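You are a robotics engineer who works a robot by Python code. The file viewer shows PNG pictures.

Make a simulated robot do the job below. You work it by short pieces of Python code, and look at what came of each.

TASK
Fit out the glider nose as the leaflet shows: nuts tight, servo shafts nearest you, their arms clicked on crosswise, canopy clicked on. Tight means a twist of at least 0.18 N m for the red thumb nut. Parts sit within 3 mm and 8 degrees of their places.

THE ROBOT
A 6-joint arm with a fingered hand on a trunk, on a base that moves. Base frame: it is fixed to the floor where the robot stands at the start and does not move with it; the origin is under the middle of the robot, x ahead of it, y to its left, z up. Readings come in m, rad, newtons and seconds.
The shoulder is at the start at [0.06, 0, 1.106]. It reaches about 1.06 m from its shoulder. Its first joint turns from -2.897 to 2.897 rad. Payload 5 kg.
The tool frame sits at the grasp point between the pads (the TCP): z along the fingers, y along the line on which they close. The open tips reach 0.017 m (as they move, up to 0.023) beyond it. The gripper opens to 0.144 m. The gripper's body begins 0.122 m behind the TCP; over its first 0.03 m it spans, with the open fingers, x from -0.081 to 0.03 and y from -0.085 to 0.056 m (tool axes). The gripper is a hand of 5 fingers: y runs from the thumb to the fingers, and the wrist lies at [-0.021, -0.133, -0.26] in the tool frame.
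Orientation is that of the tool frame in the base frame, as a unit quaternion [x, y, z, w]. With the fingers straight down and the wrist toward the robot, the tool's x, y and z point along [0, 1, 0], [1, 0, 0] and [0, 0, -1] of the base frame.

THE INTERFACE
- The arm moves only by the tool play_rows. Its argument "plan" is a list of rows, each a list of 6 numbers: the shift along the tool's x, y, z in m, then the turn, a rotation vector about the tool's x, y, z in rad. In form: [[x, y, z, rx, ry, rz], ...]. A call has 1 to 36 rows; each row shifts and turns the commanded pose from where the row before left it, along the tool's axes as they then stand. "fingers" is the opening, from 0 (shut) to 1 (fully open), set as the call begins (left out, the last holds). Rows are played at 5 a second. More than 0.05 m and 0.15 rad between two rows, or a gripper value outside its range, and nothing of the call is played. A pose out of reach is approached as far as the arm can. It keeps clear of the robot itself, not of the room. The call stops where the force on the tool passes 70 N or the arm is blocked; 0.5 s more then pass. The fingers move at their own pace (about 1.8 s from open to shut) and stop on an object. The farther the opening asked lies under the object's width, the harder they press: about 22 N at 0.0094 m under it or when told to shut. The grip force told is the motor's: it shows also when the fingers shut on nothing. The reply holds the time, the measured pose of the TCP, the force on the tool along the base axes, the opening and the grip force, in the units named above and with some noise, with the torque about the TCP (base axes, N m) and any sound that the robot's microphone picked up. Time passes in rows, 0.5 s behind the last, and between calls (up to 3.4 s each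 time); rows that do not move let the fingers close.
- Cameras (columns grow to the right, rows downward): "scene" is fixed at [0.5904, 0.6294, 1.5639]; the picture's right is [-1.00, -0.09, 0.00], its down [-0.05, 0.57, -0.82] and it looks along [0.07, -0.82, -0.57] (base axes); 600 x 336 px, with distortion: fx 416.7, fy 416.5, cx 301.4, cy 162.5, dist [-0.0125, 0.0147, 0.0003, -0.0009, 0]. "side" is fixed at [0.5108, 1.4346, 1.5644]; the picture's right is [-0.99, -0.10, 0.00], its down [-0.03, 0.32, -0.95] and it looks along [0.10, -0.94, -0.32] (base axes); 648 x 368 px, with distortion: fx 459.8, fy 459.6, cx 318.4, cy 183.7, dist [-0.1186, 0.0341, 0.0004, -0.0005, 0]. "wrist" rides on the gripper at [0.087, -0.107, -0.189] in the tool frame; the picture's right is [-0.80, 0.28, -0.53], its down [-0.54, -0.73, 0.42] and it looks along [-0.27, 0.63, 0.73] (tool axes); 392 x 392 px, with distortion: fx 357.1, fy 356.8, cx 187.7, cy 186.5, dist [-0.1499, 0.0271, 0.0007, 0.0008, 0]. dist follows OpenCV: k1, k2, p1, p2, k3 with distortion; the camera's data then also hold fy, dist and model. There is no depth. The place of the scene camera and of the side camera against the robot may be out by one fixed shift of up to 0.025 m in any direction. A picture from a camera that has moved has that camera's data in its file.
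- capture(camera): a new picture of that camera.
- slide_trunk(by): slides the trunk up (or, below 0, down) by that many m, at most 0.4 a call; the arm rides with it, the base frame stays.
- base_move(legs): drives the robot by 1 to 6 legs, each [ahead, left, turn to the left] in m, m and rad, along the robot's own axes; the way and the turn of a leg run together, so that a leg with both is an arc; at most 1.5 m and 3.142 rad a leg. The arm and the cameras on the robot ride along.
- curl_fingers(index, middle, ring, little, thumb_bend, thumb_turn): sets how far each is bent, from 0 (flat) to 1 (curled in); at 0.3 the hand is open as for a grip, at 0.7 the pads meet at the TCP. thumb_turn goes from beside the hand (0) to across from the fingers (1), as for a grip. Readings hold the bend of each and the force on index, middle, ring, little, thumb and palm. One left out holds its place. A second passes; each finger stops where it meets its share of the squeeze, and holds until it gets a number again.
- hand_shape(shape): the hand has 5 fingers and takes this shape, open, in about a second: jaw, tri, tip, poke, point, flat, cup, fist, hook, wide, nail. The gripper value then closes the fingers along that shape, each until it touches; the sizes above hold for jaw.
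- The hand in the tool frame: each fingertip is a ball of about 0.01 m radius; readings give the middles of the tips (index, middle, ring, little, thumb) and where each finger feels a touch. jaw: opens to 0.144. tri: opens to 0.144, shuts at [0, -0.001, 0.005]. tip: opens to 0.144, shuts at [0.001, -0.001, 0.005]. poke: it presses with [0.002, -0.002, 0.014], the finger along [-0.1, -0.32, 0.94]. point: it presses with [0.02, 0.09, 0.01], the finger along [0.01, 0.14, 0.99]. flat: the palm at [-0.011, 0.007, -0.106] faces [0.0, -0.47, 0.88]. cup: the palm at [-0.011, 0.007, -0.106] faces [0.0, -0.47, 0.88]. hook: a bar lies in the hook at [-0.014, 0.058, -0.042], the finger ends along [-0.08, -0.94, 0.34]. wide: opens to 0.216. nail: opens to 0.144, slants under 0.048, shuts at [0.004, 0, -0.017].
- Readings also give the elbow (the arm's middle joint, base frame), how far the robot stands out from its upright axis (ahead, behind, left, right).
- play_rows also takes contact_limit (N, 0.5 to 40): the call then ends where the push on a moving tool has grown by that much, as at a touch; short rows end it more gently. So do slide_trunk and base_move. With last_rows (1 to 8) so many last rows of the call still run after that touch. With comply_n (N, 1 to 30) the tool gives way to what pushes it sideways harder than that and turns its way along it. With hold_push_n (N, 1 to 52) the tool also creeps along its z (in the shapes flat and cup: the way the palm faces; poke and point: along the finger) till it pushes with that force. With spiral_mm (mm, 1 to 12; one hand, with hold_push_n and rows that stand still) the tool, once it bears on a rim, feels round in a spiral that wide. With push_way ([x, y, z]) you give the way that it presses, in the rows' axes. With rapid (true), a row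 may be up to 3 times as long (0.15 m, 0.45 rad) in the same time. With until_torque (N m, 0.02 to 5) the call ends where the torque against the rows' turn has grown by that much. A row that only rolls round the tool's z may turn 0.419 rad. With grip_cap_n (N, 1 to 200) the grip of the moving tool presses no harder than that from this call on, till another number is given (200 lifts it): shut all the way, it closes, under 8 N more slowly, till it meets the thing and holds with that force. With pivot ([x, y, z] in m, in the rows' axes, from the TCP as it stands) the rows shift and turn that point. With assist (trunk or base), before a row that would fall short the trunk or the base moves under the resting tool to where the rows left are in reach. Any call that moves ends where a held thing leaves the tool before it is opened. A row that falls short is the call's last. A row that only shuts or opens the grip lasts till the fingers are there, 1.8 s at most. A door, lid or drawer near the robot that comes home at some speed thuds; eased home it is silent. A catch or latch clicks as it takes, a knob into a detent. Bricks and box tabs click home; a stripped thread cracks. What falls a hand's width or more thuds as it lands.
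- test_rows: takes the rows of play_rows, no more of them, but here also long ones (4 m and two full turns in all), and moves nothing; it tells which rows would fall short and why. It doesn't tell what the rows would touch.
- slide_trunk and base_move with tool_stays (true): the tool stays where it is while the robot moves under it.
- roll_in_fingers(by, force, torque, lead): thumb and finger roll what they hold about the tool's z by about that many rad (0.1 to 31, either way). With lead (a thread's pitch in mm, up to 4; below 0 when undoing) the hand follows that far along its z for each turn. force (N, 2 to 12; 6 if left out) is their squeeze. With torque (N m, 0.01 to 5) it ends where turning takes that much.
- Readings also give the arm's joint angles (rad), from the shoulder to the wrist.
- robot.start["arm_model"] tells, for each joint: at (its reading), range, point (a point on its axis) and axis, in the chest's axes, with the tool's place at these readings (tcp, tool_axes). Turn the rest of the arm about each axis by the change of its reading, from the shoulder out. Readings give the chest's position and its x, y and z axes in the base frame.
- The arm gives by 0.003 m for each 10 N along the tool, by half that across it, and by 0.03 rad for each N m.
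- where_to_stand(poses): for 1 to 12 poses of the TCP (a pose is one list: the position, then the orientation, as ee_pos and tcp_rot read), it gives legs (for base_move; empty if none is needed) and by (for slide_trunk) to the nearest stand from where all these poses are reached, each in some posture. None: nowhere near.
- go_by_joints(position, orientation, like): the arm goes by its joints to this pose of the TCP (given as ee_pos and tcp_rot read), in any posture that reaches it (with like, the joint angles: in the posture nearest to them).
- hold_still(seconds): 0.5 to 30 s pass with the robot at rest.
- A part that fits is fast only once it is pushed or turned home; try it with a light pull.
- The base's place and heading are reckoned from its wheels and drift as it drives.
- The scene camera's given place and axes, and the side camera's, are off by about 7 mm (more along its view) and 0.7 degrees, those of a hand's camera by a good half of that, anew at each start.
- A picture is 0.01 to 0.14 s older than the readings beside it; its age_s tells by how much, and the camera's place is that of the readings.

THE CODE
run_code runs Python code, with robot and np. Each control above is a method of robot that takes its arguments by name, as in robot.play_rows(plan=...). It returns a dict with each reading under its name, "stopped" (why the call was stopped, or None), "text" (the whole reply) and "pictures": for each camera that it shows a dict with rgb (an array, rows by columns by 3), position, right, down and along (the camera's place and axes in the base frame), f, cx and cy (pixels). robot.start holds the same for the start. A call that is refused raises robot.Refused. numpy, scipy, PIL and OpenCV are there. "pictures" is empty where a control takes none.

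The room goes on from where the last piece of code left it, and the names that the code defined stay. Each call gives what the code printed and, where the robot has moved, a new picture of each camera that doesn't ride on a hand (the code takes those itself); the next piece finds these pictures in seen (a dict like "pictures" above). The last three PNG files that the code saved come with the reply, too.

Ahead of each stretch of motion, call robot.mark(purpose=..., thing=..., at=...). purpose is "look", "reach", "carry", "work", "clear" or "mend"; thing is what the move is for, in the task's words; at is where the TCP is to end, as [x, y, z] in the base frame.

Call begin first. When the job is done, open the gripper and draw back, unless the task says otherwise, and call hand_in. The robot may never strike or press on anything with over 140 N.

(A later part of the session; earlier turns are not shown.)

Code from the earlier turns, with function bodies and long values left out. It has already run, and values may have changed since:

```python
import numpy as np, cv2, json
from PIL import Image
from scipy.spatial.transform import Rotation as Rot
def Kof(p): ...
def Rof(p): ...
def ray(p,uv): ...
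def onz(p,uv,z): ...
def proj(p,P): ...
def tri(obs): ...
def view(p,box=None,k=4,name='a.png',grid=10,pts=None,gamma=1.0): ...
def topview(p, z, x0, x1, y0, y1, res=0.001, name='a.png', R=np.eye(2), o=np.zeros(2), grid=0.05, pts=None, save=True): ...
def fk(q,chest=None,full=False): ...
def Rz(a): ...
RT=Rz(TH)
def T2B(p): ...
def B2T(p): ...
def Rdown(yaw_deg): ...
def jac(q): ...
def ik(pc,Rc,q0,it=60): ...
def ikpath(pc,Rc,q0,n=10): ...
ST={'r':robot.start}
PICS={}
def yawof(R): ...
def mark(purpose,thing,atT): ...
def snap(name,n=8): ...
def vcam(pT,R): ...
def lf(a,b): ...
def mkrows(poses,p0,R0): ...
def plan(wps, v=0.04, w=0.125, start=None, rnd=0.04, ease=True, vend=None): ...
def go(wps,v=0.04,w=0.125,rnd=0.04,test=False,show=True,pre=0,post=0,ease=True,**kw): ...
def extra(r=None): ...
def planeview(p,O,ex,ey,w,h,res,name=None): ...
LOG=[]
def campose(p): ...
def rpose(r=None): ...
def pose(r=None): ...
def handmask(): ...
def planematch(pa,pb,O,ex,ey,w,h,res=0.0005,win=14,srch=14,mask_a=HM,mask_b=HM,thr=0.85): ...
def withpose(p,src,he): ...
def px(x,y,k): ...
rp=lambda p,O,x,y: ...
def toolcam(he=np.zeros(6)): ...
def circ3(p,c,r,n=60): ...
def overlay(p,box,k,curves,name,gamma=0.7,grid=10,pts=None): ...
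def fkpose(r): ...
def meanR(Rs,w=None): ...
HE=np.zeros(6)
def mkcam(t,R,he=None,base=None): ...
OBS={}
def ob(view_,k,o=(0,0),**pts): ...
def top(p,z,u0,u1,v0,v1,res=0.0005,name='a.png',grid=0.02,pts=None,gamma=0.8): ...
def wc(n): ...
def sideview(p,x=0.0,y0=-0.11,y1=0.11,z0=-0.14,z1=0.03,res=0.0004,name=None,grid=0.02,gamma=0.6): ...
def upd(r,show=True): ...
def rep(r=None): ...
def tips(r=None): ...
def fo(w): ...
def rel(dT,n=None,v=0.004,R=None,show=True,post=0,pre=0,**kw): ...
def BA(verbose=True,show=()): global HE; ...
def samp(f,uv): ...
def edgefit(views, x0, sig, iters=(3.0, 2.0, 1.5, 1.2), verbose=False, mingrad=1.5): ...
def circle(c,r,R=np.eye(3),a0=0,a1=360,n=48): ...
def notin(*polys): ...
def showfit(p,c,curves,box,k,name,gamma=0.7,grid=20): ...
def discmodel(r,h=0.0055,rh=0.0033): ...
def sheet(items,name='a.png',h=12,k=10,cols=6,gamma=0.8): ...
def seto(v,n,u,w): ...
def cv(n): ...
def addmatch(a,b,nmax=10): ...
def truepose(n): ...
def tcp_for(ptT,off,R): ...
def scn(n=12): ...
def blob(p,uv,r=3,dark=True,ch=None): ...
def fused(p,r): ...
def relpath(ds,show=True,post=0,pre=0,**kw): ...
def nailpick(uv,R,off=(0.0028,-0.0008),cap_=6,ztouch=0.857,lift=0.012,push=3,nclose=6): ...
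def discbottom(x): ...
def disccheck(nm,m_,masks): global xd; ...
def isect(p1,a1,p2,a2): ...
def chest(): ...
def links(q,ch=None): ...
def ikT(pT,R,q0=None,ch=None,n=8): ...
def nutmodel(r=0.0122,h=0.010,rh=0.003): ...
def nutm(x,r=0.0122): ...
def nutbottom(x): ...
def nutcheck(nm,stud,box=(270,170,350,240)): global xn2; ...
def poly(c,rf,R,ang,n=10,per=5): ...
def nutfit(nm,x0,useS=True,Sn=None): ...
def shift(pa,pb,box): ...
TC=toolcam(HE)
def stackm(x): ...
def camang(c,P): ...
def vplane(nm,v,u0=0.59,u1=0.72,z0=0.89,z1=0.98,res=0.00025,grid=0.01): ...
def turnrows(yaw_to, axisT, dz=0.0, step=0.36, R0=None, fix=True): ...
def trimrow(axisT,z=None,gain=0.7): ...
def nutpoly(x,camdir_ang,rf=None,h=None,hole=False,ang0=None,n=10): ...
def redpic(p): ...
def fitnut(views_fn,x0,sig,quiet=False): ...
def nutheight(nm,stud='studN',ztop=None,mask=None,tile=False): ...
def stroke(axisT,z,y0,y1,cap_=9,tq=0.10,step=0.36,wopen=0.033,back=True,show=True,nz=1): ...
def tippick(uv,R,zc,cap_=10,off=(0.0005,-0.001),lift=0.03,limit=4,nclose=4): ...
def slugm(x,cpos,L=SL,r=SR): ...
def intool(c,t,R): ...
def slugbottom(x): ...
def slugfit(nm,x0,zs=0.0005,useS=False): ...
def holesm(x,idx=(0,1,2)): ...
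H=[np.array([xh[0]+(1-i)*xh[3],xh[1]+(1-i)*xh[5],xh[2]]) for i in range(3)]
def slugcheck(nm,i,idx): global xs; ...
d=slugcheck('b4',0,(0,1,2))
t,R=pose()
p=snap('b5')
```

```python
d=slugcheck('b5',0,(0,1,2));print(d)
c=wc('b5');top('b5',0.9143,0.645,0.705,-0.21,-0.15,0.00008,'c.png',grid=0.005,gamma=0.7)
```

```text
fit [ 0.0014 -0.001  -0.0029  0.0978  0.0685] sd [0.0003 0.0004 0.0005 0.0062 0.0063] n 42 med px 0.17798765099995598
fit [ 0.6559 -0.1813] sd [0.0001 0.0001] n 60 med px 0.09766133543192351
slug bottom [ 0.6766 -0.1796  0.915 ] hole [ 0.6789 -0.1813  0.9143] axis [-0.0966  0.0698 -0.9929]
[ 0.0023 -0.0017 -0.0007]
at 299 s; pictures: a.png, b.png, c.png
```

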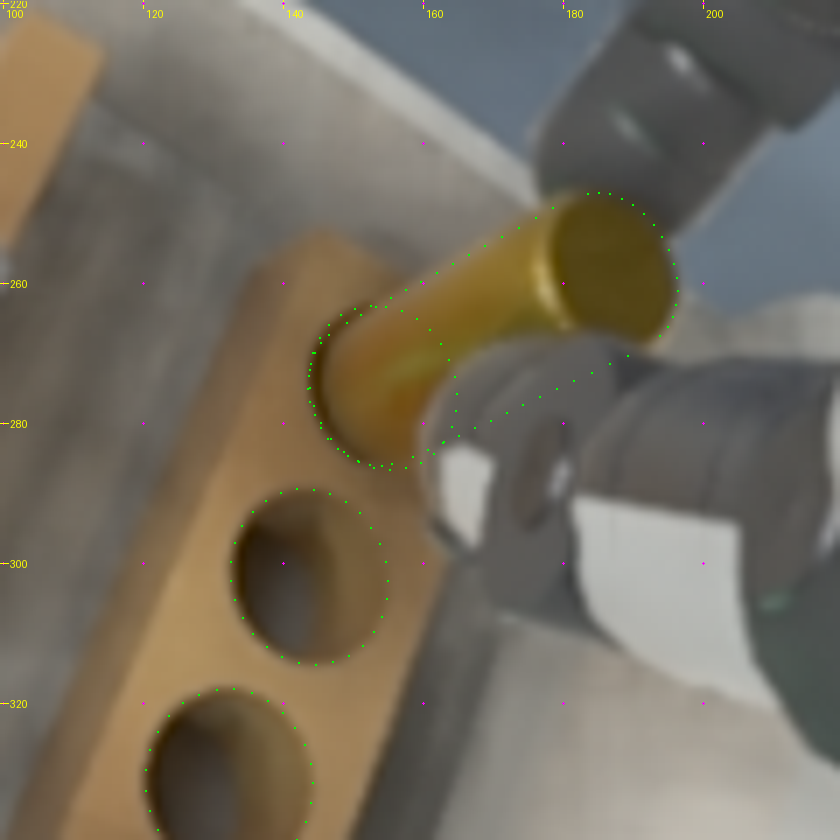

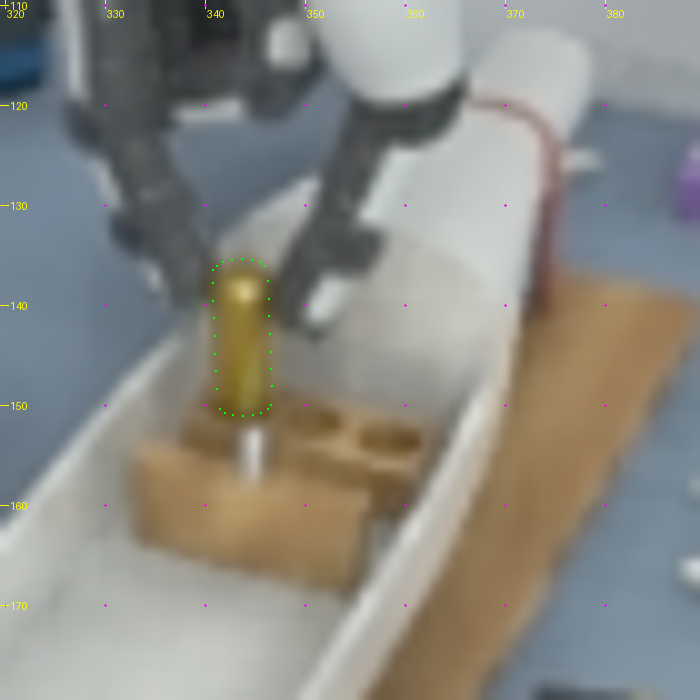

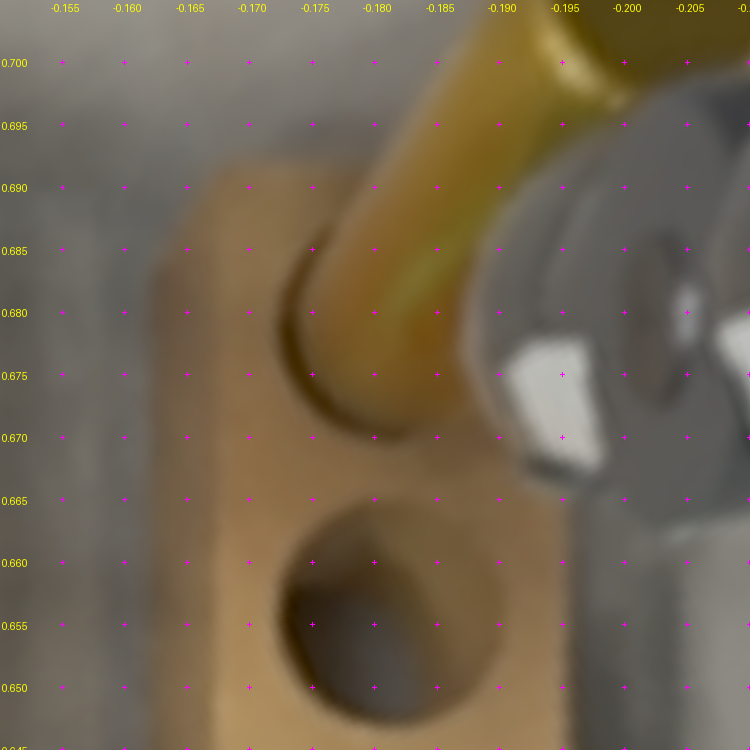

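```python
r=relpath([[0.0003,0.0004,0.0008],[0.0003,0.0003,0]]+[[-0.00005,0.00003,-0.0015]]*9,contact_limit=4)
p=snap('b6');view(p,(100,220,220,340),7,'a.png',20,gamma=0.7)
```

```text
t302.6 T [ 0.6816 -0.1829  0.9429] yaw 0.0 z [0.001 0.001] F [-0.2  0.2 -1.5] Tq [ 0.02 -0.03  0.03] w 0.0132 gf 10.1 ff [8.6, 0.1, 0.0, 0.0, 8.7, 0.1] 
    ['touch: [[0.0022, 0.0069, 0.0055], -, -, -, [0.0015, -0.0096, 0.0042]]']
at 303 s; pictures: scene, side, a.png
```

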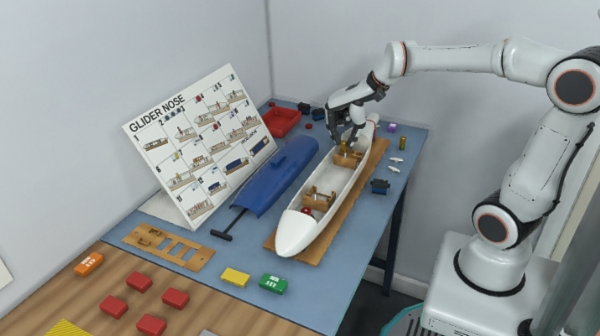

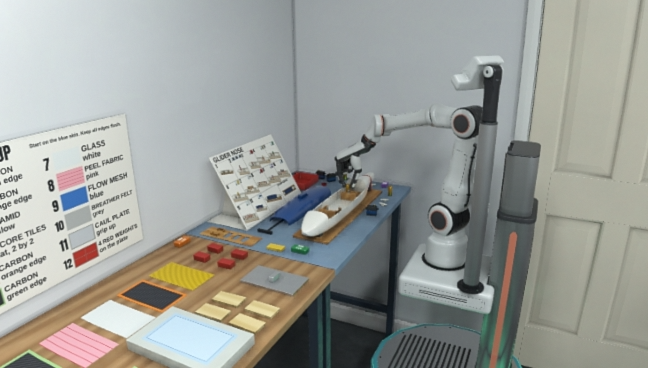

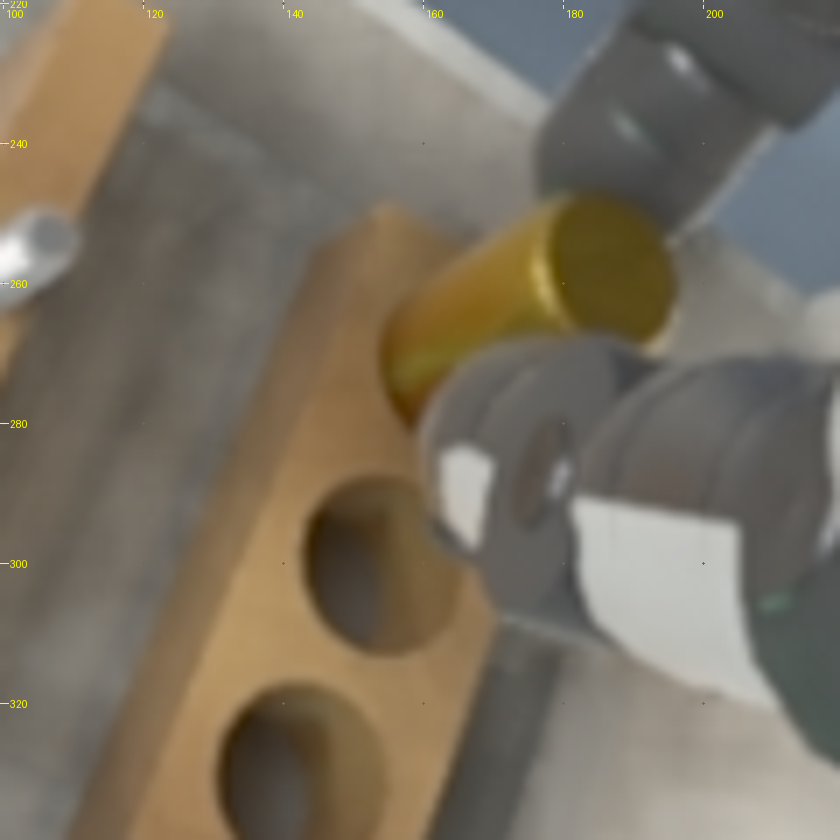

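```python
mark('clear','brass slug',[0.681,-0.183,0.99])
r=relpath([[0,0,0.004],[0,0,0.012],[0,0,0.018],[0,0,0.012],[0,0,0.005]],pre=1,fingers=fo(0.026))
p=snap('b7');view(p,(60,220,220,360),6,'a.png',20,gamma=0.7)
mark('reach','brass slug',[0.541,-0.335,0.904])
r=go([([0.60,-0.26,1.0],Rdown(0)),([0.543,-0.333,0.985],None),([0.543,-0.335,0.945],None)],v=0.03,rnd=0.02,fingers=fo(0.032))
p=snap('c1');view(p,None,2.5,'b.png',20);top('c1',0.907,0.49,0.59,-0.39,-0.29,0.00015,'c.png',grid=0.01)
```

```text
t305.0 T [ 0.682  -0.1819  0.9936] yaw -0.0 z [0.001 0.001] F [-1.3 -0.  -0.2] Tq [ 0.03 -0.01  0.  ] w 0.0253 gf 0.1 ff [0.0, 0.1, 0.0, 0.0, 0.0, 0.0] 
t307.5 T [ 0.5408 -0.3366  0.9435] yaw 0.0 z [-0.     0.003] F [ 0.2  0.5 -0.7] Tq [ 0.02  0.02 -0.01] w 0.03 gf 0.0 ff [0.0, 0.0, 0.0, 0.0, 0.0, 0.0]
at 307 s; pictures: scene, side, a.png, b.png, c.png
```

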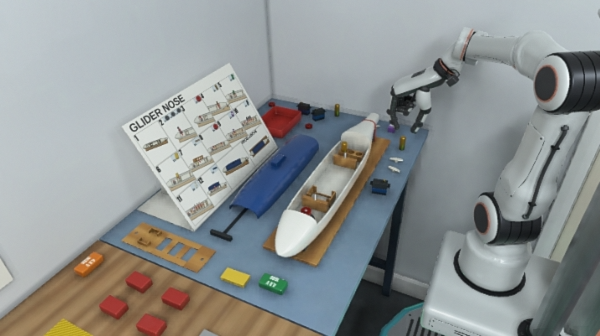

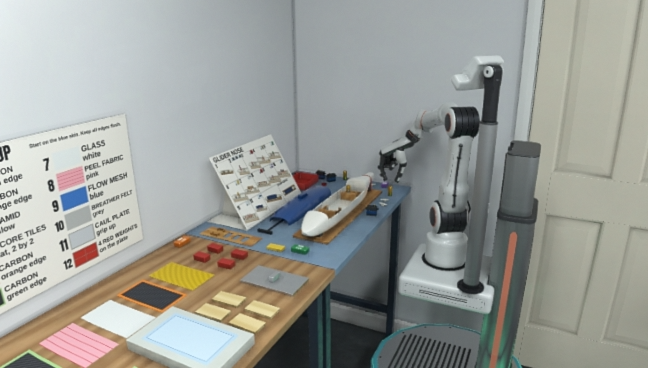

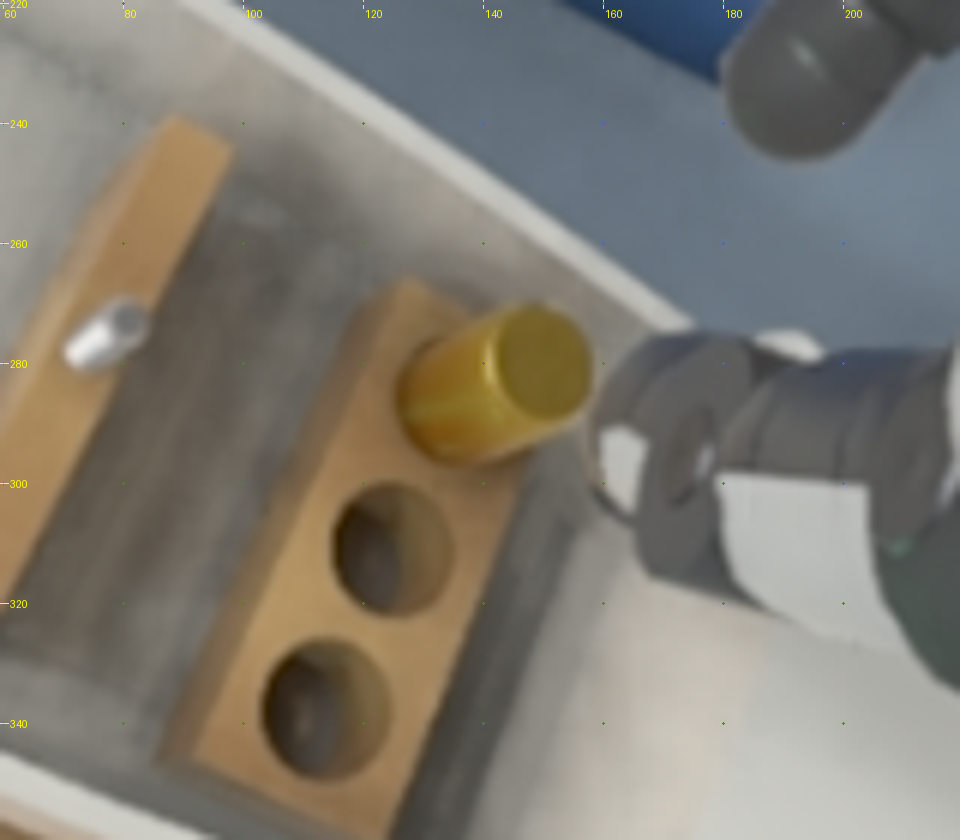

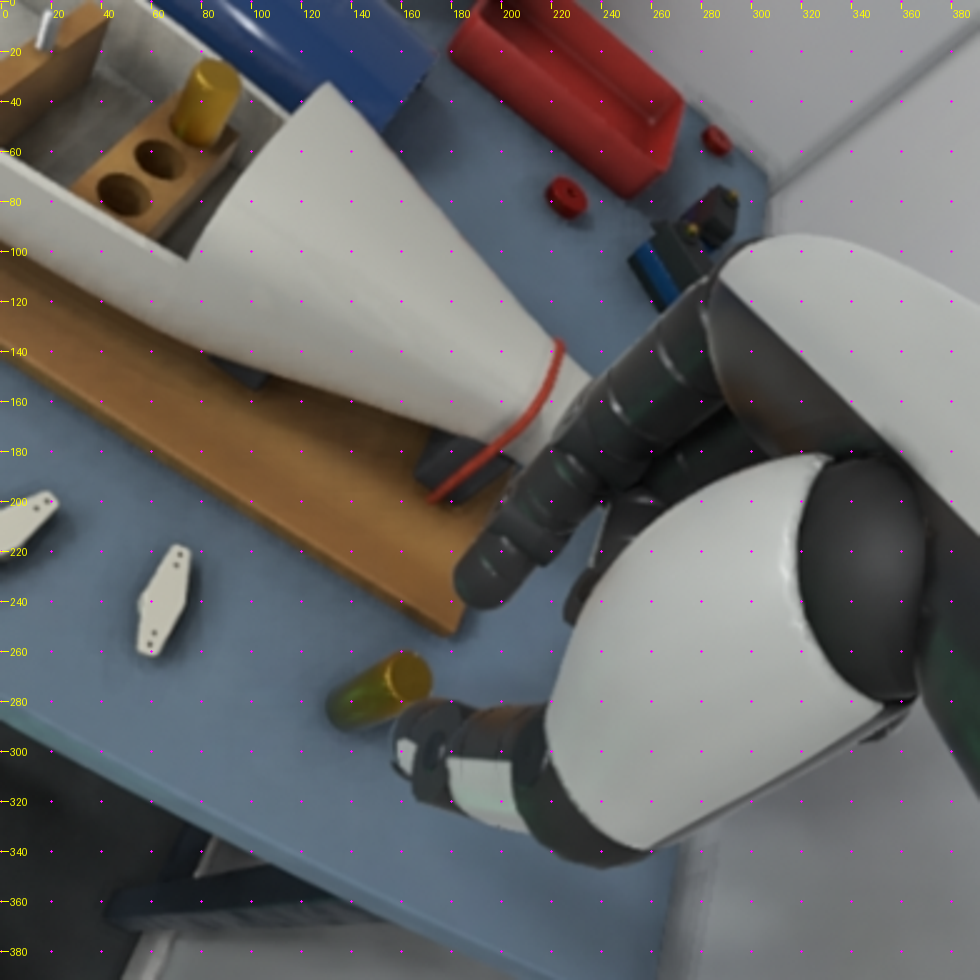

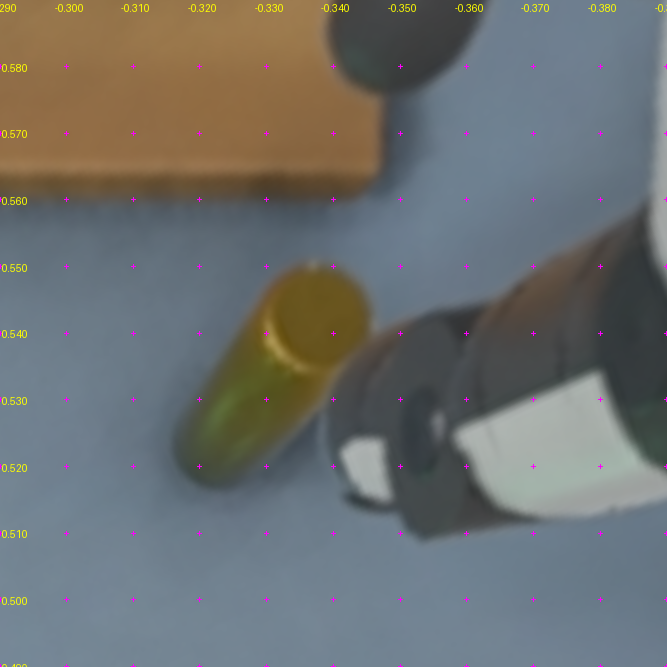

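```python
def Rx(a): return Rot.from_rotvec([a,0,0]).as_matrix()
def Ry(a): return Rot.from_rotvec([0,a,0]).as_matrix()
for nm,uv in(('b1',(0.7668,0.25)),('c1',(0.5428,-0.3376))):
    p=PICS[nm];t,R=fused(p,p['r'])
    m_=lambda y:slugm(np.r_[(T2B([y[0],y[1],0.863+y[2]])-t)@R,Rot.from_matrix(R.T@Rdown(0)).as_rotvec()[:2]],TC['position'],y[2],y[3])
    y,_=edgefit([(p,TC,m_,notin([(155,296),(158,282),(170,276),(225,276),(225,330),(155,330)]))],[*uv,0.044,0.008],[.002,.002,.002,.001],verbose=True)
c=wc('b7');print('seated top z:',[(z,B2T(onz(c,(150.3,280.0),z)).round(4)[:2].tolist()) for z in(0.935,0.94)],H[0])
Rs=Rdown(0)@Rx(-0.06)
r=tippick(y[:2],Rs,0.8995,lift=0.02,off=(0.001,-0.002))
p=snap('c2');xs=slugfit('c2',[0.001,-0.002,-0.0026,0.06,0]);print(slugbottom(xs))
tg_=tcp_for(H[2]+[0,0,0.0055],slugbottom(xs),Rs)
mark('carry','brass slug',tg_-[0,0,0.018])
r=go([([0.545,-0.325,1.0],Rs),([0.58,-0.24,1.025],None),(tg_+[-0.003,0,0.05],None),(tg_+[0,0,0.022],None),(tg_+[0,0,0.006],None)],v=0.035,rnd=0.02,show=False)
e=tg_-B2T(pose()[0]);r=relpath([[e[0],e[1],e[2]/3],[0,0,e[2]/3],[0,0,e[2]/3]])
d=slugcheck('c3',2,(1,2));print(d)
top('c3',0.9143,0.61,0.67,-0.21,-0.15,0.00008,'c.png',grid=0.005,gamma=0.7)
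```

```text
fit [0.7663 0.2507 0.0443 0.0084] sd [0.0001 0.0002 0.0005 0.0001] n 47 med px 0.10357216852592754
fit [ 0.5421 -0.3379  0.0433  0.0088] sd [0.0002 0.0002 0.0005 0.0001] n 48 med px 0.21139282161736128
seated top z: [(0.935, [0.6814, -0.184]), (0.94, [0.6791, -0.1821])] [ 0.6792 -0.1819  0.9143]
t310.9 T [ 0.5443 -0.3378  0.9051] yaw -0.2 z [ 0.056 -0.006] F [-0.2  0.7  0.2] Tq [0.01 0.   0.01] w 0.0122 gf 10.0 ff [8.9, 0.1, 0.1, 0.0, 9.0, 0.0] 
    ['mean force: [-0.17, 0.22, 0.17]', 'touch: [[0.0, 0.0072, 0.0052], -, -, -, [-0.0012, -0.0094, 0.0053]]']
tips [0.001, 0.0149, 0.0051] [-0.0002, -0.0188, 0.0037] mid [-0.0119, -0.0038, -0.0818]
t312.0 T [ 0.5451 -0.3389  0.9257] yaw -0.2 z [ 0.057 -0.006] F [ 0.   0.2 -1.2] Tq [-0.03  0.01 -0.04] w 0.0125 gf 9.6 ff [9.7, 0.0, 0.0, 0.0, 9.7, 0.0] 
    ['touch: [[0.0003, 0.0081, 0.0051], -, -, -, [0.0005, -0.0109, 0.0049]]']
tips [0.001, 0.0149, 0.0051] [-0.0002, -0.0188, 0.0037] mid [-0.0119, -0.0036, -0.0831]
fit [-0.0005 -0.001  -0.0028  0.0932  0.0292] sd [0.0003 0.0004 0.0005 0.0066 0.006 ] n 43 med px 0.1666072793383988
[ 0.0008 -0.0051  0.041 ]
Traceback (most recent call last):
  File "code79", line 15, in <module>
    e=tg_-B2T(pose()[0]);r=relpath([[e[0],e[1],e[2]/3],[0,0,e[2]/3],[0,0,e[2]/3]])
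                           ~~~~~~~^^^^^^^^^^^^^^^^^^^^^^^^^^^^^^^^^^^^^^^^^^^^^^^^
  File "code39", line 7, in relpath
    return upd(robot.play_rows(plan=rows,**kw),show)
               ~~~~~~~~~~~~~~~^^^^^^^^^^^^^^^^
Refused: row 1 steps farther than a row can; nothing moved
at 314 s; pictures: scene, side
```

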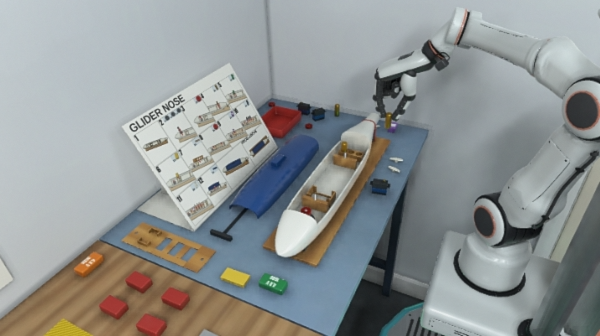

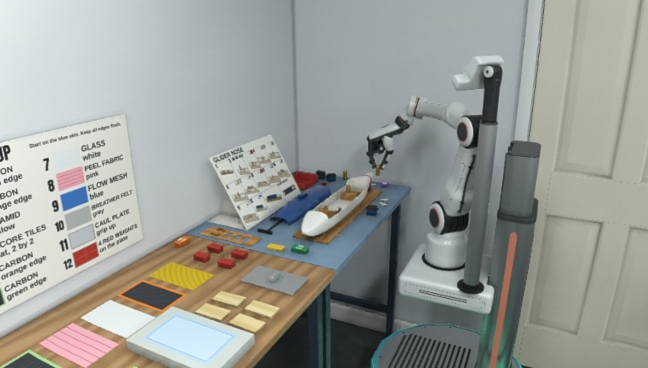

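```python
rep();print(ST['r']['text']);view(snap('c3x'),(120,215,230,325),6,'a.png',20,gamma=0.6)
```

```text
t313.6 T [ 0.5756 -0.2527  1.0214] yaw 0.1 z [0.063 0.001] F [ 0.6 -0.3 -1.2] Tq [-0.02 -0.02  0.  ] w 0.0125 gf 9.9 ff [9.7, 0.1, 0.0, 0.0, 9.7, 0.0] 
    ['touch: [[0.0, 0.0084, 0.0049], -, -, -, [0.0, -0.0101, 0.0029]]', "out of reach, approached as far as the arm can: row 6 (row 6: the arm would meet the robot's body; short by 0.031 m and 0.0 rad)"]
t: 313.6
ee_pos: [0.4499, -0.439, 1.0207]
tcp_rot: [0.82, 0.571, 0.018, 0.025]
ft_force: [0.5, -0.5, -1.2]
ft_torque: [-0.02, -0.01, 0.0]
grip_width: 0.0125
gripper_force: 9.9
shape: tip
bend: [0.66, 1.0, 1.0, 1.0, 0.65, 1.0]
finger forces: [9.7, 0.1, 0.0, 0.0, 9.7, 0.0]
fingertips: [[0.001, 0.0149, 0.0051], [-0.0119, -0.0036, -0.0831], [-0.0363, -0.006, -0.0936], [-0.0519, -0.0079, -0.1004], [-0.0002, -0.0188, 0.0037]]
touch: [[0.0, 0.0084, 0.0049], -, -, -, [0.0, -0.0101, 0.0029]]
joint angles: [0.848, -0.438, 0.0, 2.084, 0.248, 1.253, -1.379]
elbow: [0.1594, -0.0201, 1.2656]
out of reach, approached as far as the arm can: row 6 (row 6: the arm would meet the robot's body; short by 0.031 m and 0.0 rad)
joints allow a turn about the tool's z of: [0.0, -1.396]
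trunk travel left (down, up): [-0.337, 0.253]
robot x, y, heading: [0.142, -0.1086, -0.359]
stands out: [0.46, 0.319, 0.319, 0.319]
chest position: [0.1419, -0.1071, 0.9281]
chest axes: [[0.936, -0.352, -0.0001], [0.352, 0.936, 0.0], [0.0001, 0.0, 1.0]]
at 314 s; pictures: a.png
```

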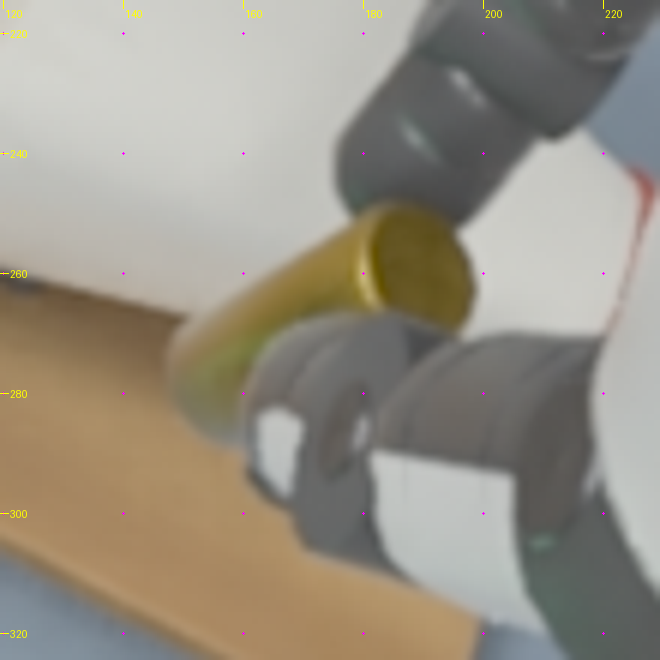

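```python
def testp(wps,v=0.04,w=0.125,rnd=0.04,start=None):
    p0,R0=pose();ps=plan(wps,v,w,rnd=rnd)
    if len(ps)>36: ps=[ps[i] for i in np.linspace(0,len(ps)-1,36).astype(int)]
    t=robot.test_rows(plan=mkrows(ps,p0,R0))['text'];return t.startswith('every row is in reach'),t.split('fingertips')[0]
_go=go
def go(wps,v=0.04,w=0.125,rnd=0.04,**kw):
    ok,t=testp(wps,v,w,rnd)
    if not ok: raise RuntimeError(t)
    r=_go(wps,v,w,rnd,**kw)
    if 'out of reach' in r['text']: rep();raise RuntimeError('fell short')
    return r
for yaw in(0,-15,-30,15,30):
    Rs=Rdown(yaw)@Rx(-0.08);tg_=tcp_for(H[2]+[0,0,0.0055],slugbottom(xs),Rs)
    print(yaw,testp([(tg_+[0,-0.01,0.05],Rs),(tg_+[0,0,0.022],None),(tg_-[0,0,0.02],None)],rnd=0.02),ikT(tg_,Rs)[0])
```

```text
0 (False, "would fall short: row 1, 2, 3, 4, 5 (row 1: the arm would meet the robot's body; short by 0.022 m and 0.0 rad; the last pose is in reach with the trunk moved by 0.05 m; with assist the robot looks for a place from which the rows are in reach)\n") [ 0.5412 -0.4392  0.      2.2395  0.286   0.887  -1.0501]
-15 (False, "would fall short: row 1, 2, 3, 4, 5 (row 1: the arm would meet the robot's body; short by 0.023 m and 0.07 rad; another posture of the arm reaches the last pose; with assist the robot looks for a place from which the rows are in reach)\n") [ 0.4169 -0.4992  0.      2.2813 -0.0228  0.7514 -0.4508]
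-30 (False, "would fall short: row 1, 2, 3, 4, 5, 6, 7 (row 1: the arm would meet the robot's body; short by 0.012 m and 0.07 rad; another posture of the arm reaches the last pose; with assist the robot looks for a place from which the rows are in reach)\n") [ 0.2704 -0.5117  0.      2.2896 -0.4726  0.7802  0.1996]
15 (True, 'every row is in reach\n') [ 0.6258 -0.3463  0.      2.169   0.3962  1.0978 -1.499 ]
30 (True, 'every row is in reach\n') [ 0.6697 -0.2368  0.      2.0767  0.3831  1.3229 -1.8445]
at 314 s; pictures: scene, side
```

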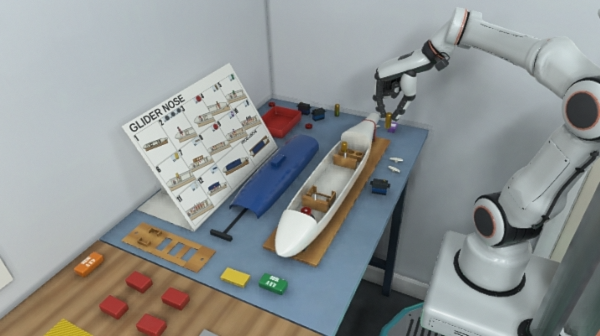

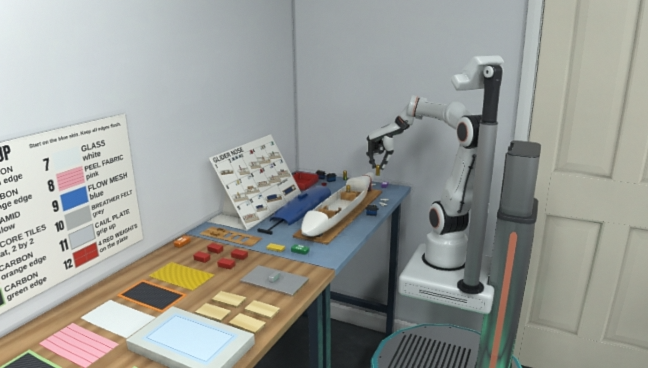

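```python
SR=0.0083
xs=slugfit('c3x',xs)
Rs=Rdown(20)@Rx(-xs[3])@Ry(-xs[4]);tg_=tcp_for(H[2]+[0,0,0.004],slugbottom(xs),Rs)
def settle(tg,n=3,**kw):
    e=np.array(tg)-B2T(pose()[0]);return relpath([[e[0],e[1],e[2]/n]]+[[0,0,e[2]/n]]*(n-1),**kw)
r=go([(tg_+[0,-0.01,0.05],Rs),(tg_+[0,0,0.025],None),(tg_+[0,0,0.008],None)],v=0.03,rnd=0.02,show=False)
r=settle(tg_,4)
d=slugcheck('c3',2,(1,2));print(d)
top('c3',0.9143,0.61,0.67,-0.21,-0.15,0.00008,'c.png',grid=0.005,gamma=0.7)
```

```text
fit [-0.0003 -0.0009 -0.0029  0.0966  0.0321] sd [0.0003 0.0004 0.0005 0.0072 0.0069] n 40 med px 0.17528974939527872
t316.3 T [ 0.6357 -0.1804  0.9584] yaw 20.0 z [0.103 0.009] F [-0.3 -0.2 -1.3] Tq [0.   0.02 0.02] w 0.0125 gf 9.9 ff [9.5, 0.0, 0.1, 0.0, 9.7, 0.0] 
    ['touch: [[-0.0005, 0.0089, 0.005], -, -, -, [0.0002, -0.0103, 0.0041]]']
fit [-0.0007 -0.0008 -0.0029  0.1176  0.028 ] sd [0.0003 0.0004 0.0005 0.0064 0.0069] n 36 med px 0.15818833897779283
fit [ 0.6558 -0.1817] sd [0.0001 0.0001] n 20 med px 0.09689320333580578
slug bottom [ 0.6341 -0.1815  0.9173] hole [ 0.6328 -0.1816  0.9143] axis [-0.0171 -0.0048 -0.9998]
[-0.0013 -0.0001 -0.0029]
at 316 s; pictures: scene, side, a.png, b.png, c.png
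```

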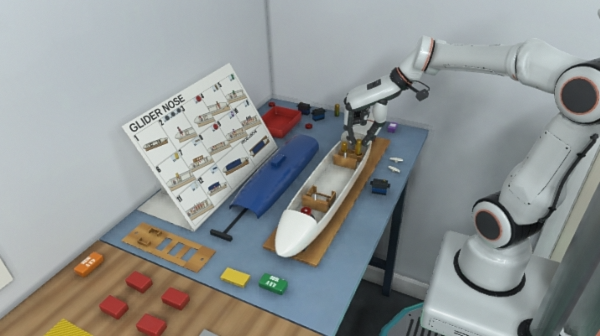

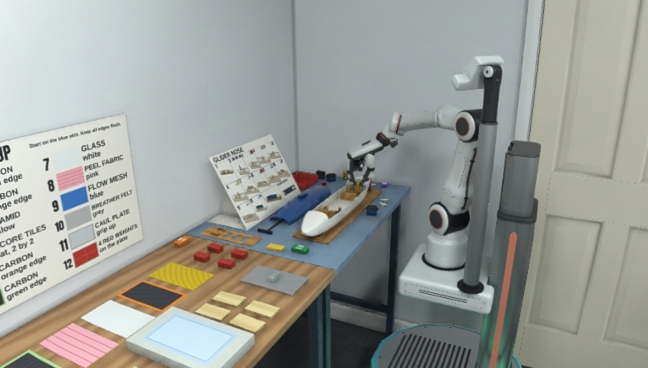

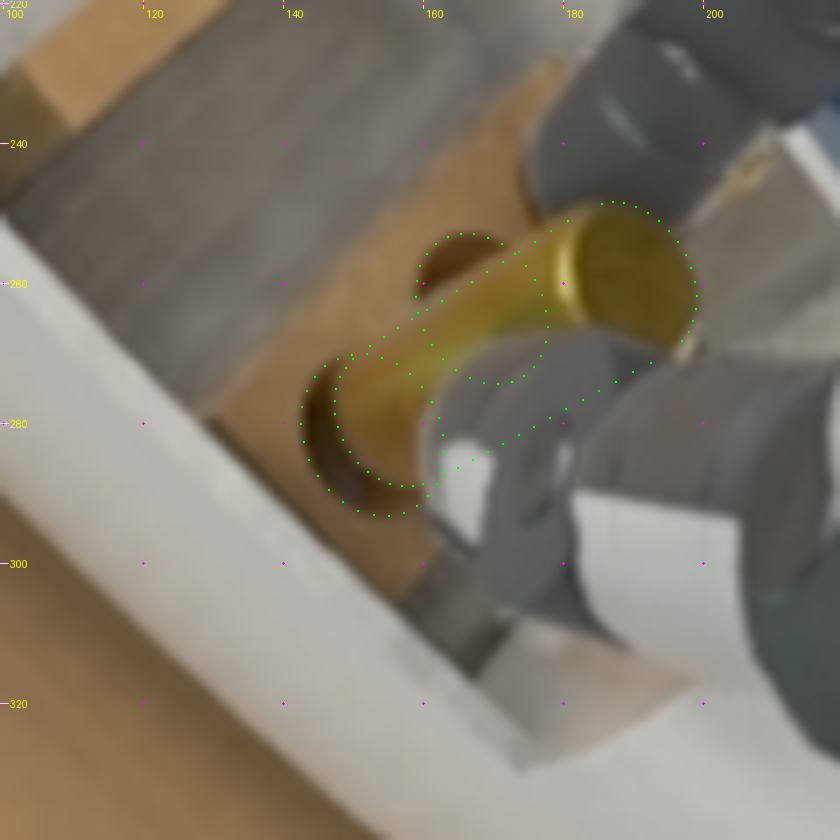

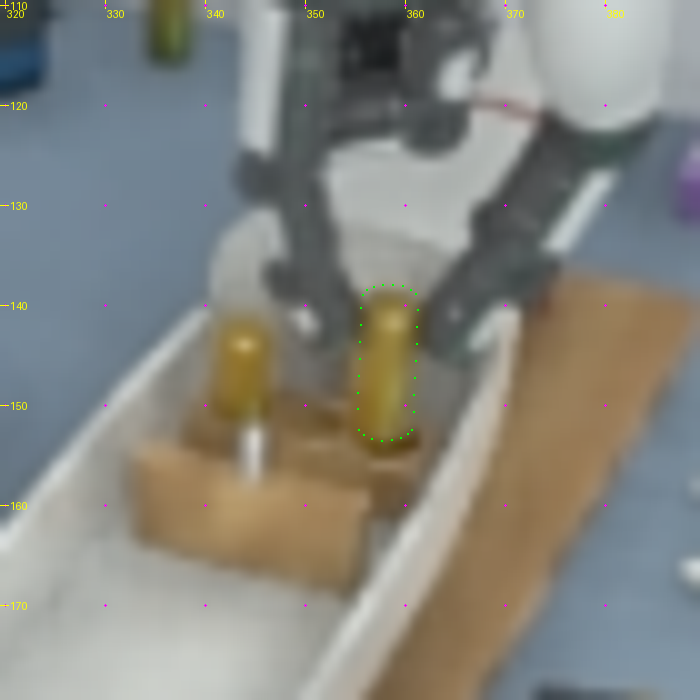

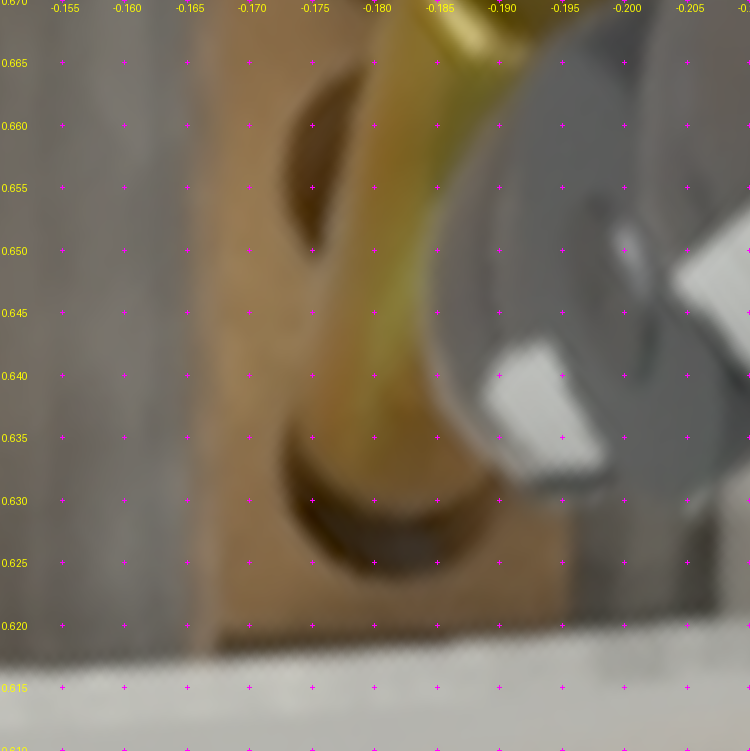

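```python
r=relpath([[-0.0015,0.0002,-0.0005]]+[[0,0,-0.0015]]*10,contact_limit=4)
p=snap('c4');view(p,(100,220,220,340),7,'a.png',20,gamma=0.7)
```

```text
t317.9 T [ 0.6346 -0.1802  0.9563] yaw 20.0 z [0.103 0.009] F [ 0.1 -0.5 -0.1] Tq [ 0.01 -0.02  0.01] w 0.0126 gf 10.7 ff [9.7, 0.0, 0.0, 0.0, 10.0, 0.1] STOP:stopped in row 6: the force on the tool changed by as much as was asked; the commanded pose now lies on the row's line, as far along as the tool got
    ['touch: [[-0.0003, 0.0083, 0.0045], -, -, -, [0.0002, -0.0098, 0.0038]]', "stopped in row 6: the force on the tool changed by as much as was asked; the commanded pose now lies on the row's line, as far along as the tool got"]
at 318 s; pictures: scene, side, a.png
```

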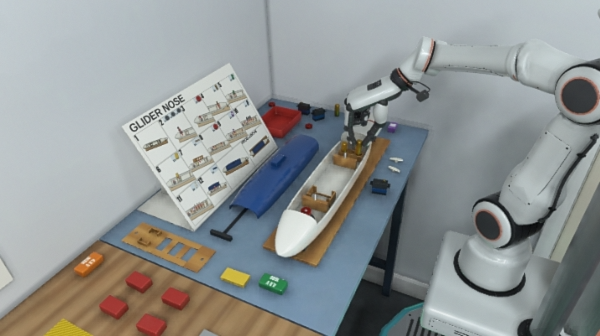

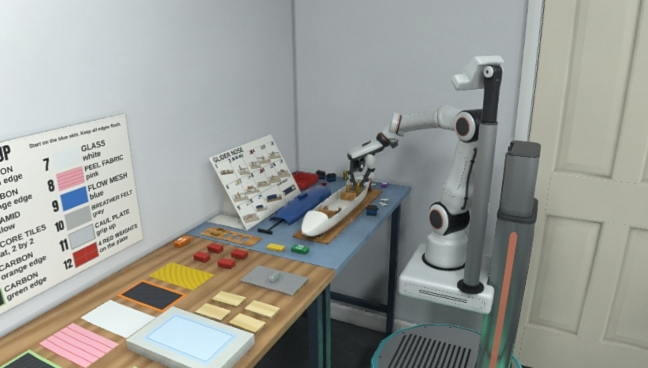

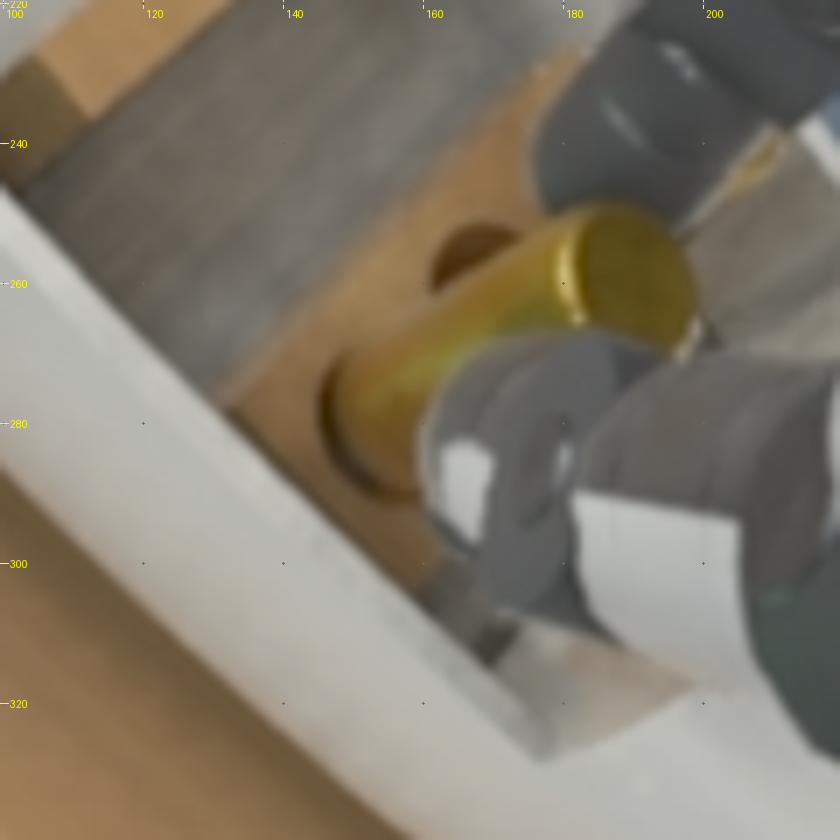

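```python
def crescent(nm,hole,angs=range(60,241,20),z=0.9143):
    c=wc(nm);out=[];rr=np.arange(0.004,0.012,0.0001)
    for a in angs:
        P=np.array([hole[0],hole[1],z])+np.outer(rr,[np.cos(np.radians(a)),np.sin(np.radians(a)),0]);f=samp(c['rgbf'],proj(c,P@RT.T)).mean(1)
        i=f.argmin();ref=(f[:10].mean()+f[-10:].mean())/2;out.append((a,round(float(np.clip(1-f/ref,0,1)[max(0,i-20):i+20].sum()*0.1),2),round(rr[i]*1000,1)))
    print(out)
crescent('c4',(0.6328,-0.1816));crescent('b5',(0.6789,-0.1813));crescent('b4',(0.6787,-0.1813))
top('c4',0.9143,0.61,0.67,-0.21,-0.15,0.00008,'c.png',grid=0.005,gamma=0.7)
```

```text
[(60, 0.43, np.float64(5.3)), (80, 0.52, np.float64(8.6)), (100, 1.24, np.float64(8.3)), (120, 1.71, np.float64(8.2)), (140, 1.91, np.float64(8.0)), (160, 1.66, np.float64(8.0)), (180, 1.38, np.float64(7.8)), (200, 1.44, np.float64(7.8)), (220, 0.89, np.float64(7.9)), (240, 0.55, np.float64(8.1))]
[(60, 0.84, np.float64(8.3)), (80, 1.02, np.float64(8.2)), (100, 1.44, np.float64(8.2)), (120, 1.44, np.float64(8.2)), (140, 1.46, np.float64(8.2)), (160, 1.22, np.float64(8.3)), (180, 0.97, np.float64(8.5)), (200, 0.46, np.float64(7.7)), (220, 0.25, np.float64(6.5)), (240, 0.73, np.float64(4.0))]
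[(60, 1.16, np.float64(7.9)), (80, 2.02, np.float64(7.2)), (100, 2.37, np.float64(7.9)), (120, 2.28, np.float64(7.8)), (140, 1.9, np.float64(7.8)), (160, 1.29, np.float64(7.9)), (180, 0.89, np.float64(8.0)), (200, 1.09, np.float64(7.4)), (220, 0.53, np.float64(8.0)), (240, 0.11, np.float64(9.4))]
at 318 s; pictures: c.png
```

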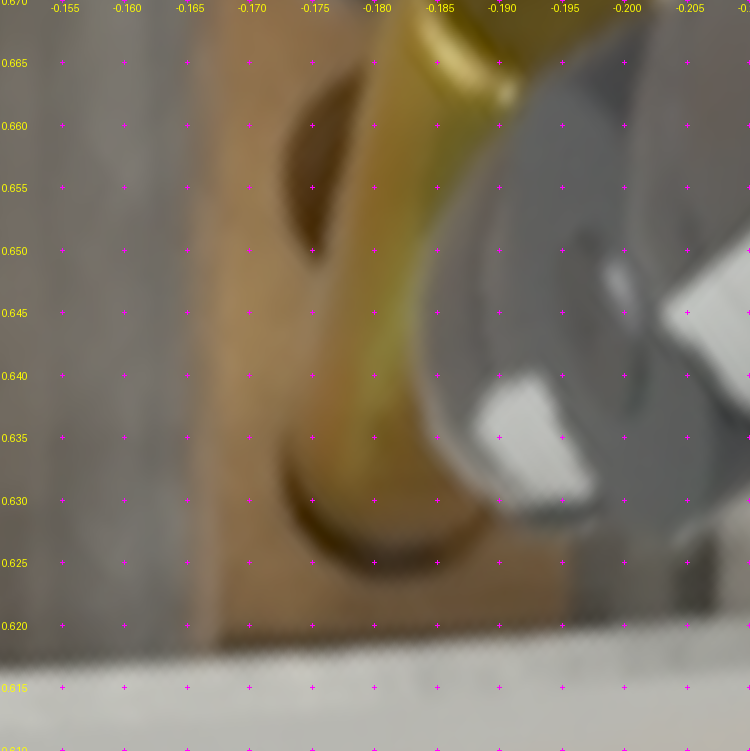

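```python
r=relpath([[-0.0007,0.0002,0.0007],[-0.0006,0.0002,0]]+[[0,0,-0.0015]]*9,contact_limit=4)
p=snap('c5');view(p,(100,220,220,340),7,'a.png',20,gamma=0.7)
```

```text
t320.9 T [ 0.6324 -0.1788  0.9451] yaw 20.0 z [0.101 0.01 ] F [-0.8 -0.4 -0.3] Tq [-0.01  0.04  0.02] w 0.0101 gf 10.1 ff [8.7, 0.0, 0.0, 0.0, 10.1, 0.0] STOP:stopped in row 11: the force on the tool changed by as much as was asked; the commanded pose now lies on the row's line, as far along as the tool got
    ['touch: [[0.0004, 0.0078, 0.0052], -, -, -, [0.0, -0.011, 0.0048]]', "stopped in row 11: the force on the tool changed by as much as was asked; the commanded pose now lies on the row's line, as far along as the tool got"]
at 321 s; pictures: scene, side, a.png
```

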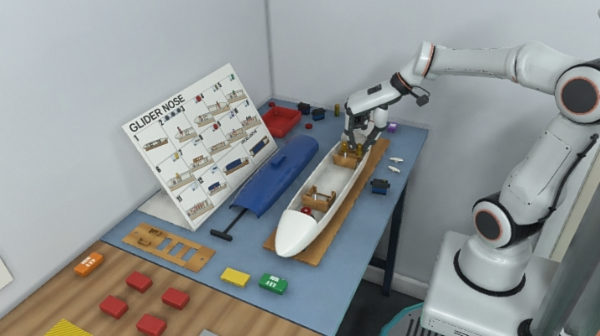

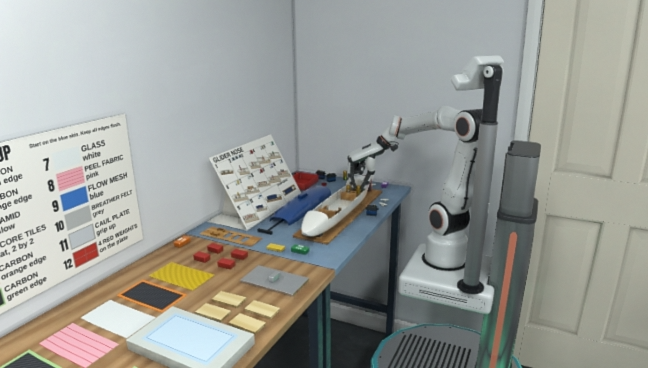

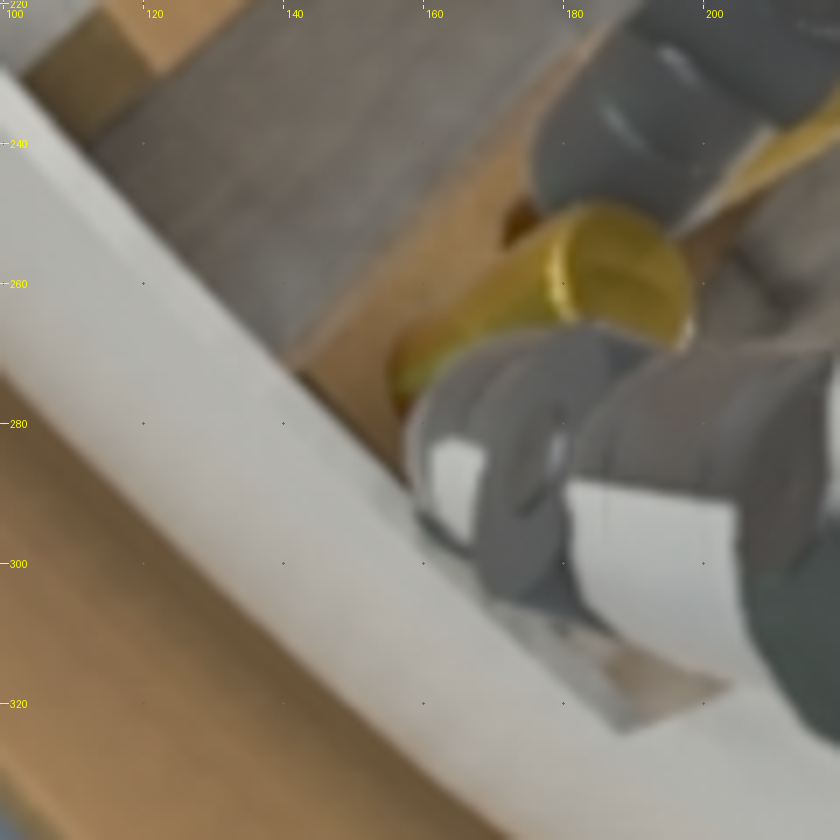

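```python
mark('clear','brass slug',[0.633,-0.179,0.995])
r=relpath([[0,0,0.001],[0,0,0.004],[0.001,0,0.012],[0.003,0,0.018],[0.003,0,0.012],[0.001,0,0.005]],fingers=fo(0.026))
p=snap('c6');view(p,(60,200,220,360),5,'a.png',20,gamma=0.7)
ob('c1',2.5,nut1=(571,193),nut3=(720,137),sv3=(733,196),sv2=(692,230),h2=(160,159),h3=(123,194),studR=(46,5));del OBS['c1','studR']
ob('b7',6,(60,220),studR=(127,320),h2=(392,549),h3=(326,708));ob('b6',7,(100,220),studR=(49,237),h2=(382,566))
ob('b1',2.5,trH1=(298,469),trH2=(463,184),trC1=(368,552),trC2=(196,441),trC3=(416,128),trC4=(524,212),foam1=(219,628),foam4=(134,581),lBL=(496,429))
OBS.pop(('m1','foam3'));OBS.pop(('S','studR'))
BA(False,show=('studF','studR','h1','h2','h3','nut1','nut3','sv2','sv3','trH1','trH2','slugC'));TC=toolcam(HE)
# wall corner: a vertical line seen in several views
def vline(obs):
    A=[];b=[]
    for v,uv in obs:
        o,d=ray(cv(v),uv);o,d=B2T(o),B2T(d);n=np.array([-d[1],d[0]])/np.hypot(d[0],d[1]);A.append(n);b.append(n@o[:2])
    A=np.array(A);x=np.linalg.lstsq(A,np.array(b),rcond=None)[0];return x,A@x-b
print(vline([('n0',px(590,262,2.5)),('n0',px(800,82,2.5)),('n1',px(640,130,2.5)),('n1',px(760,20,2.5)),('c1',px(790,183,2.5)),('c1',px(950,55,2.5)),('S',(271.5,88)),('S',(268,40))]))
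A=[top(n,0.863,0.74,1.14,-0.56,-0.30,0.0005,None,gamma=0.6) for n in('n0','n1','c1')];Image.fromarray(np.hstack(A)).save('b.png')
```

```text
t322.6 T [ 0.6414 -0.1797  0.9963] yaw 20.0 z [0.102 0.01 ] F [0.  0.  0.3] Tq [ 0.02 -0.02 -0.01] w 0.0232 gf 0.1 ff [0.0, 0.0, 0.0, 0.1, 0.0, 0.1] 
HE [ 0.0076 -0.0098 -0.0096 -0.0003  0.0075 -0.0043] sd [0.0005 0.0006 0.0007 0.0013 0.0012 0.0009] chi2 178.3 dof 336
     h1 [ 0.679  -0.1813  0.9144] [0.6 0.6 0.9] 
     h2 [ 0.6559 -0.1815  0.9144] [0.5 0.5 0.8] 
     h3 [ 0.6333 -0.1812  0.9138] [0.5 0.5 0.9] 
   nut1 [ 0.8689 -0.3395  0.8736] [0.7 0.8 1. ] 
   nut3 [ 1.0687 -0.4341  0.8741] [1.2 1.4 1.3] 
  slugC [ 0.8081 -0.449   0.9134] [ 1.5 15.9  7.2] 
  studF [0.6563 0.0711 0.9412] [0.5 0.6 0.9] {'S': 1.4, 'g2': 0.4, 'g3': 0.2, 's1': 0.3}
  studR [ 0.6564 -0.1308  0.94  ] [0.5 0.5 0.8] 
    sv2 [ 0.8717 -0.4055  0.9035] [1.1 1.5 1.5] 
    sv3 [ 0.942  -0.4314  0.9038] [1.2 1.6 1.5] 
   trH1 [0.8335 0.3062 0.865 ] [0.8 0.6 0.9] 
   trH2 [1.0346 0.3044 0.8657] [1.4 0.8 1.2] 
(array([ 1.1121, -0.5182]), array([-0.0014,  0.0022,  0.0002,  0.0031, -0.002 , -0.0009, -0.0004,
       -0.0011]))
at 323 s; pictures: scene, side, a.png, b.png
```

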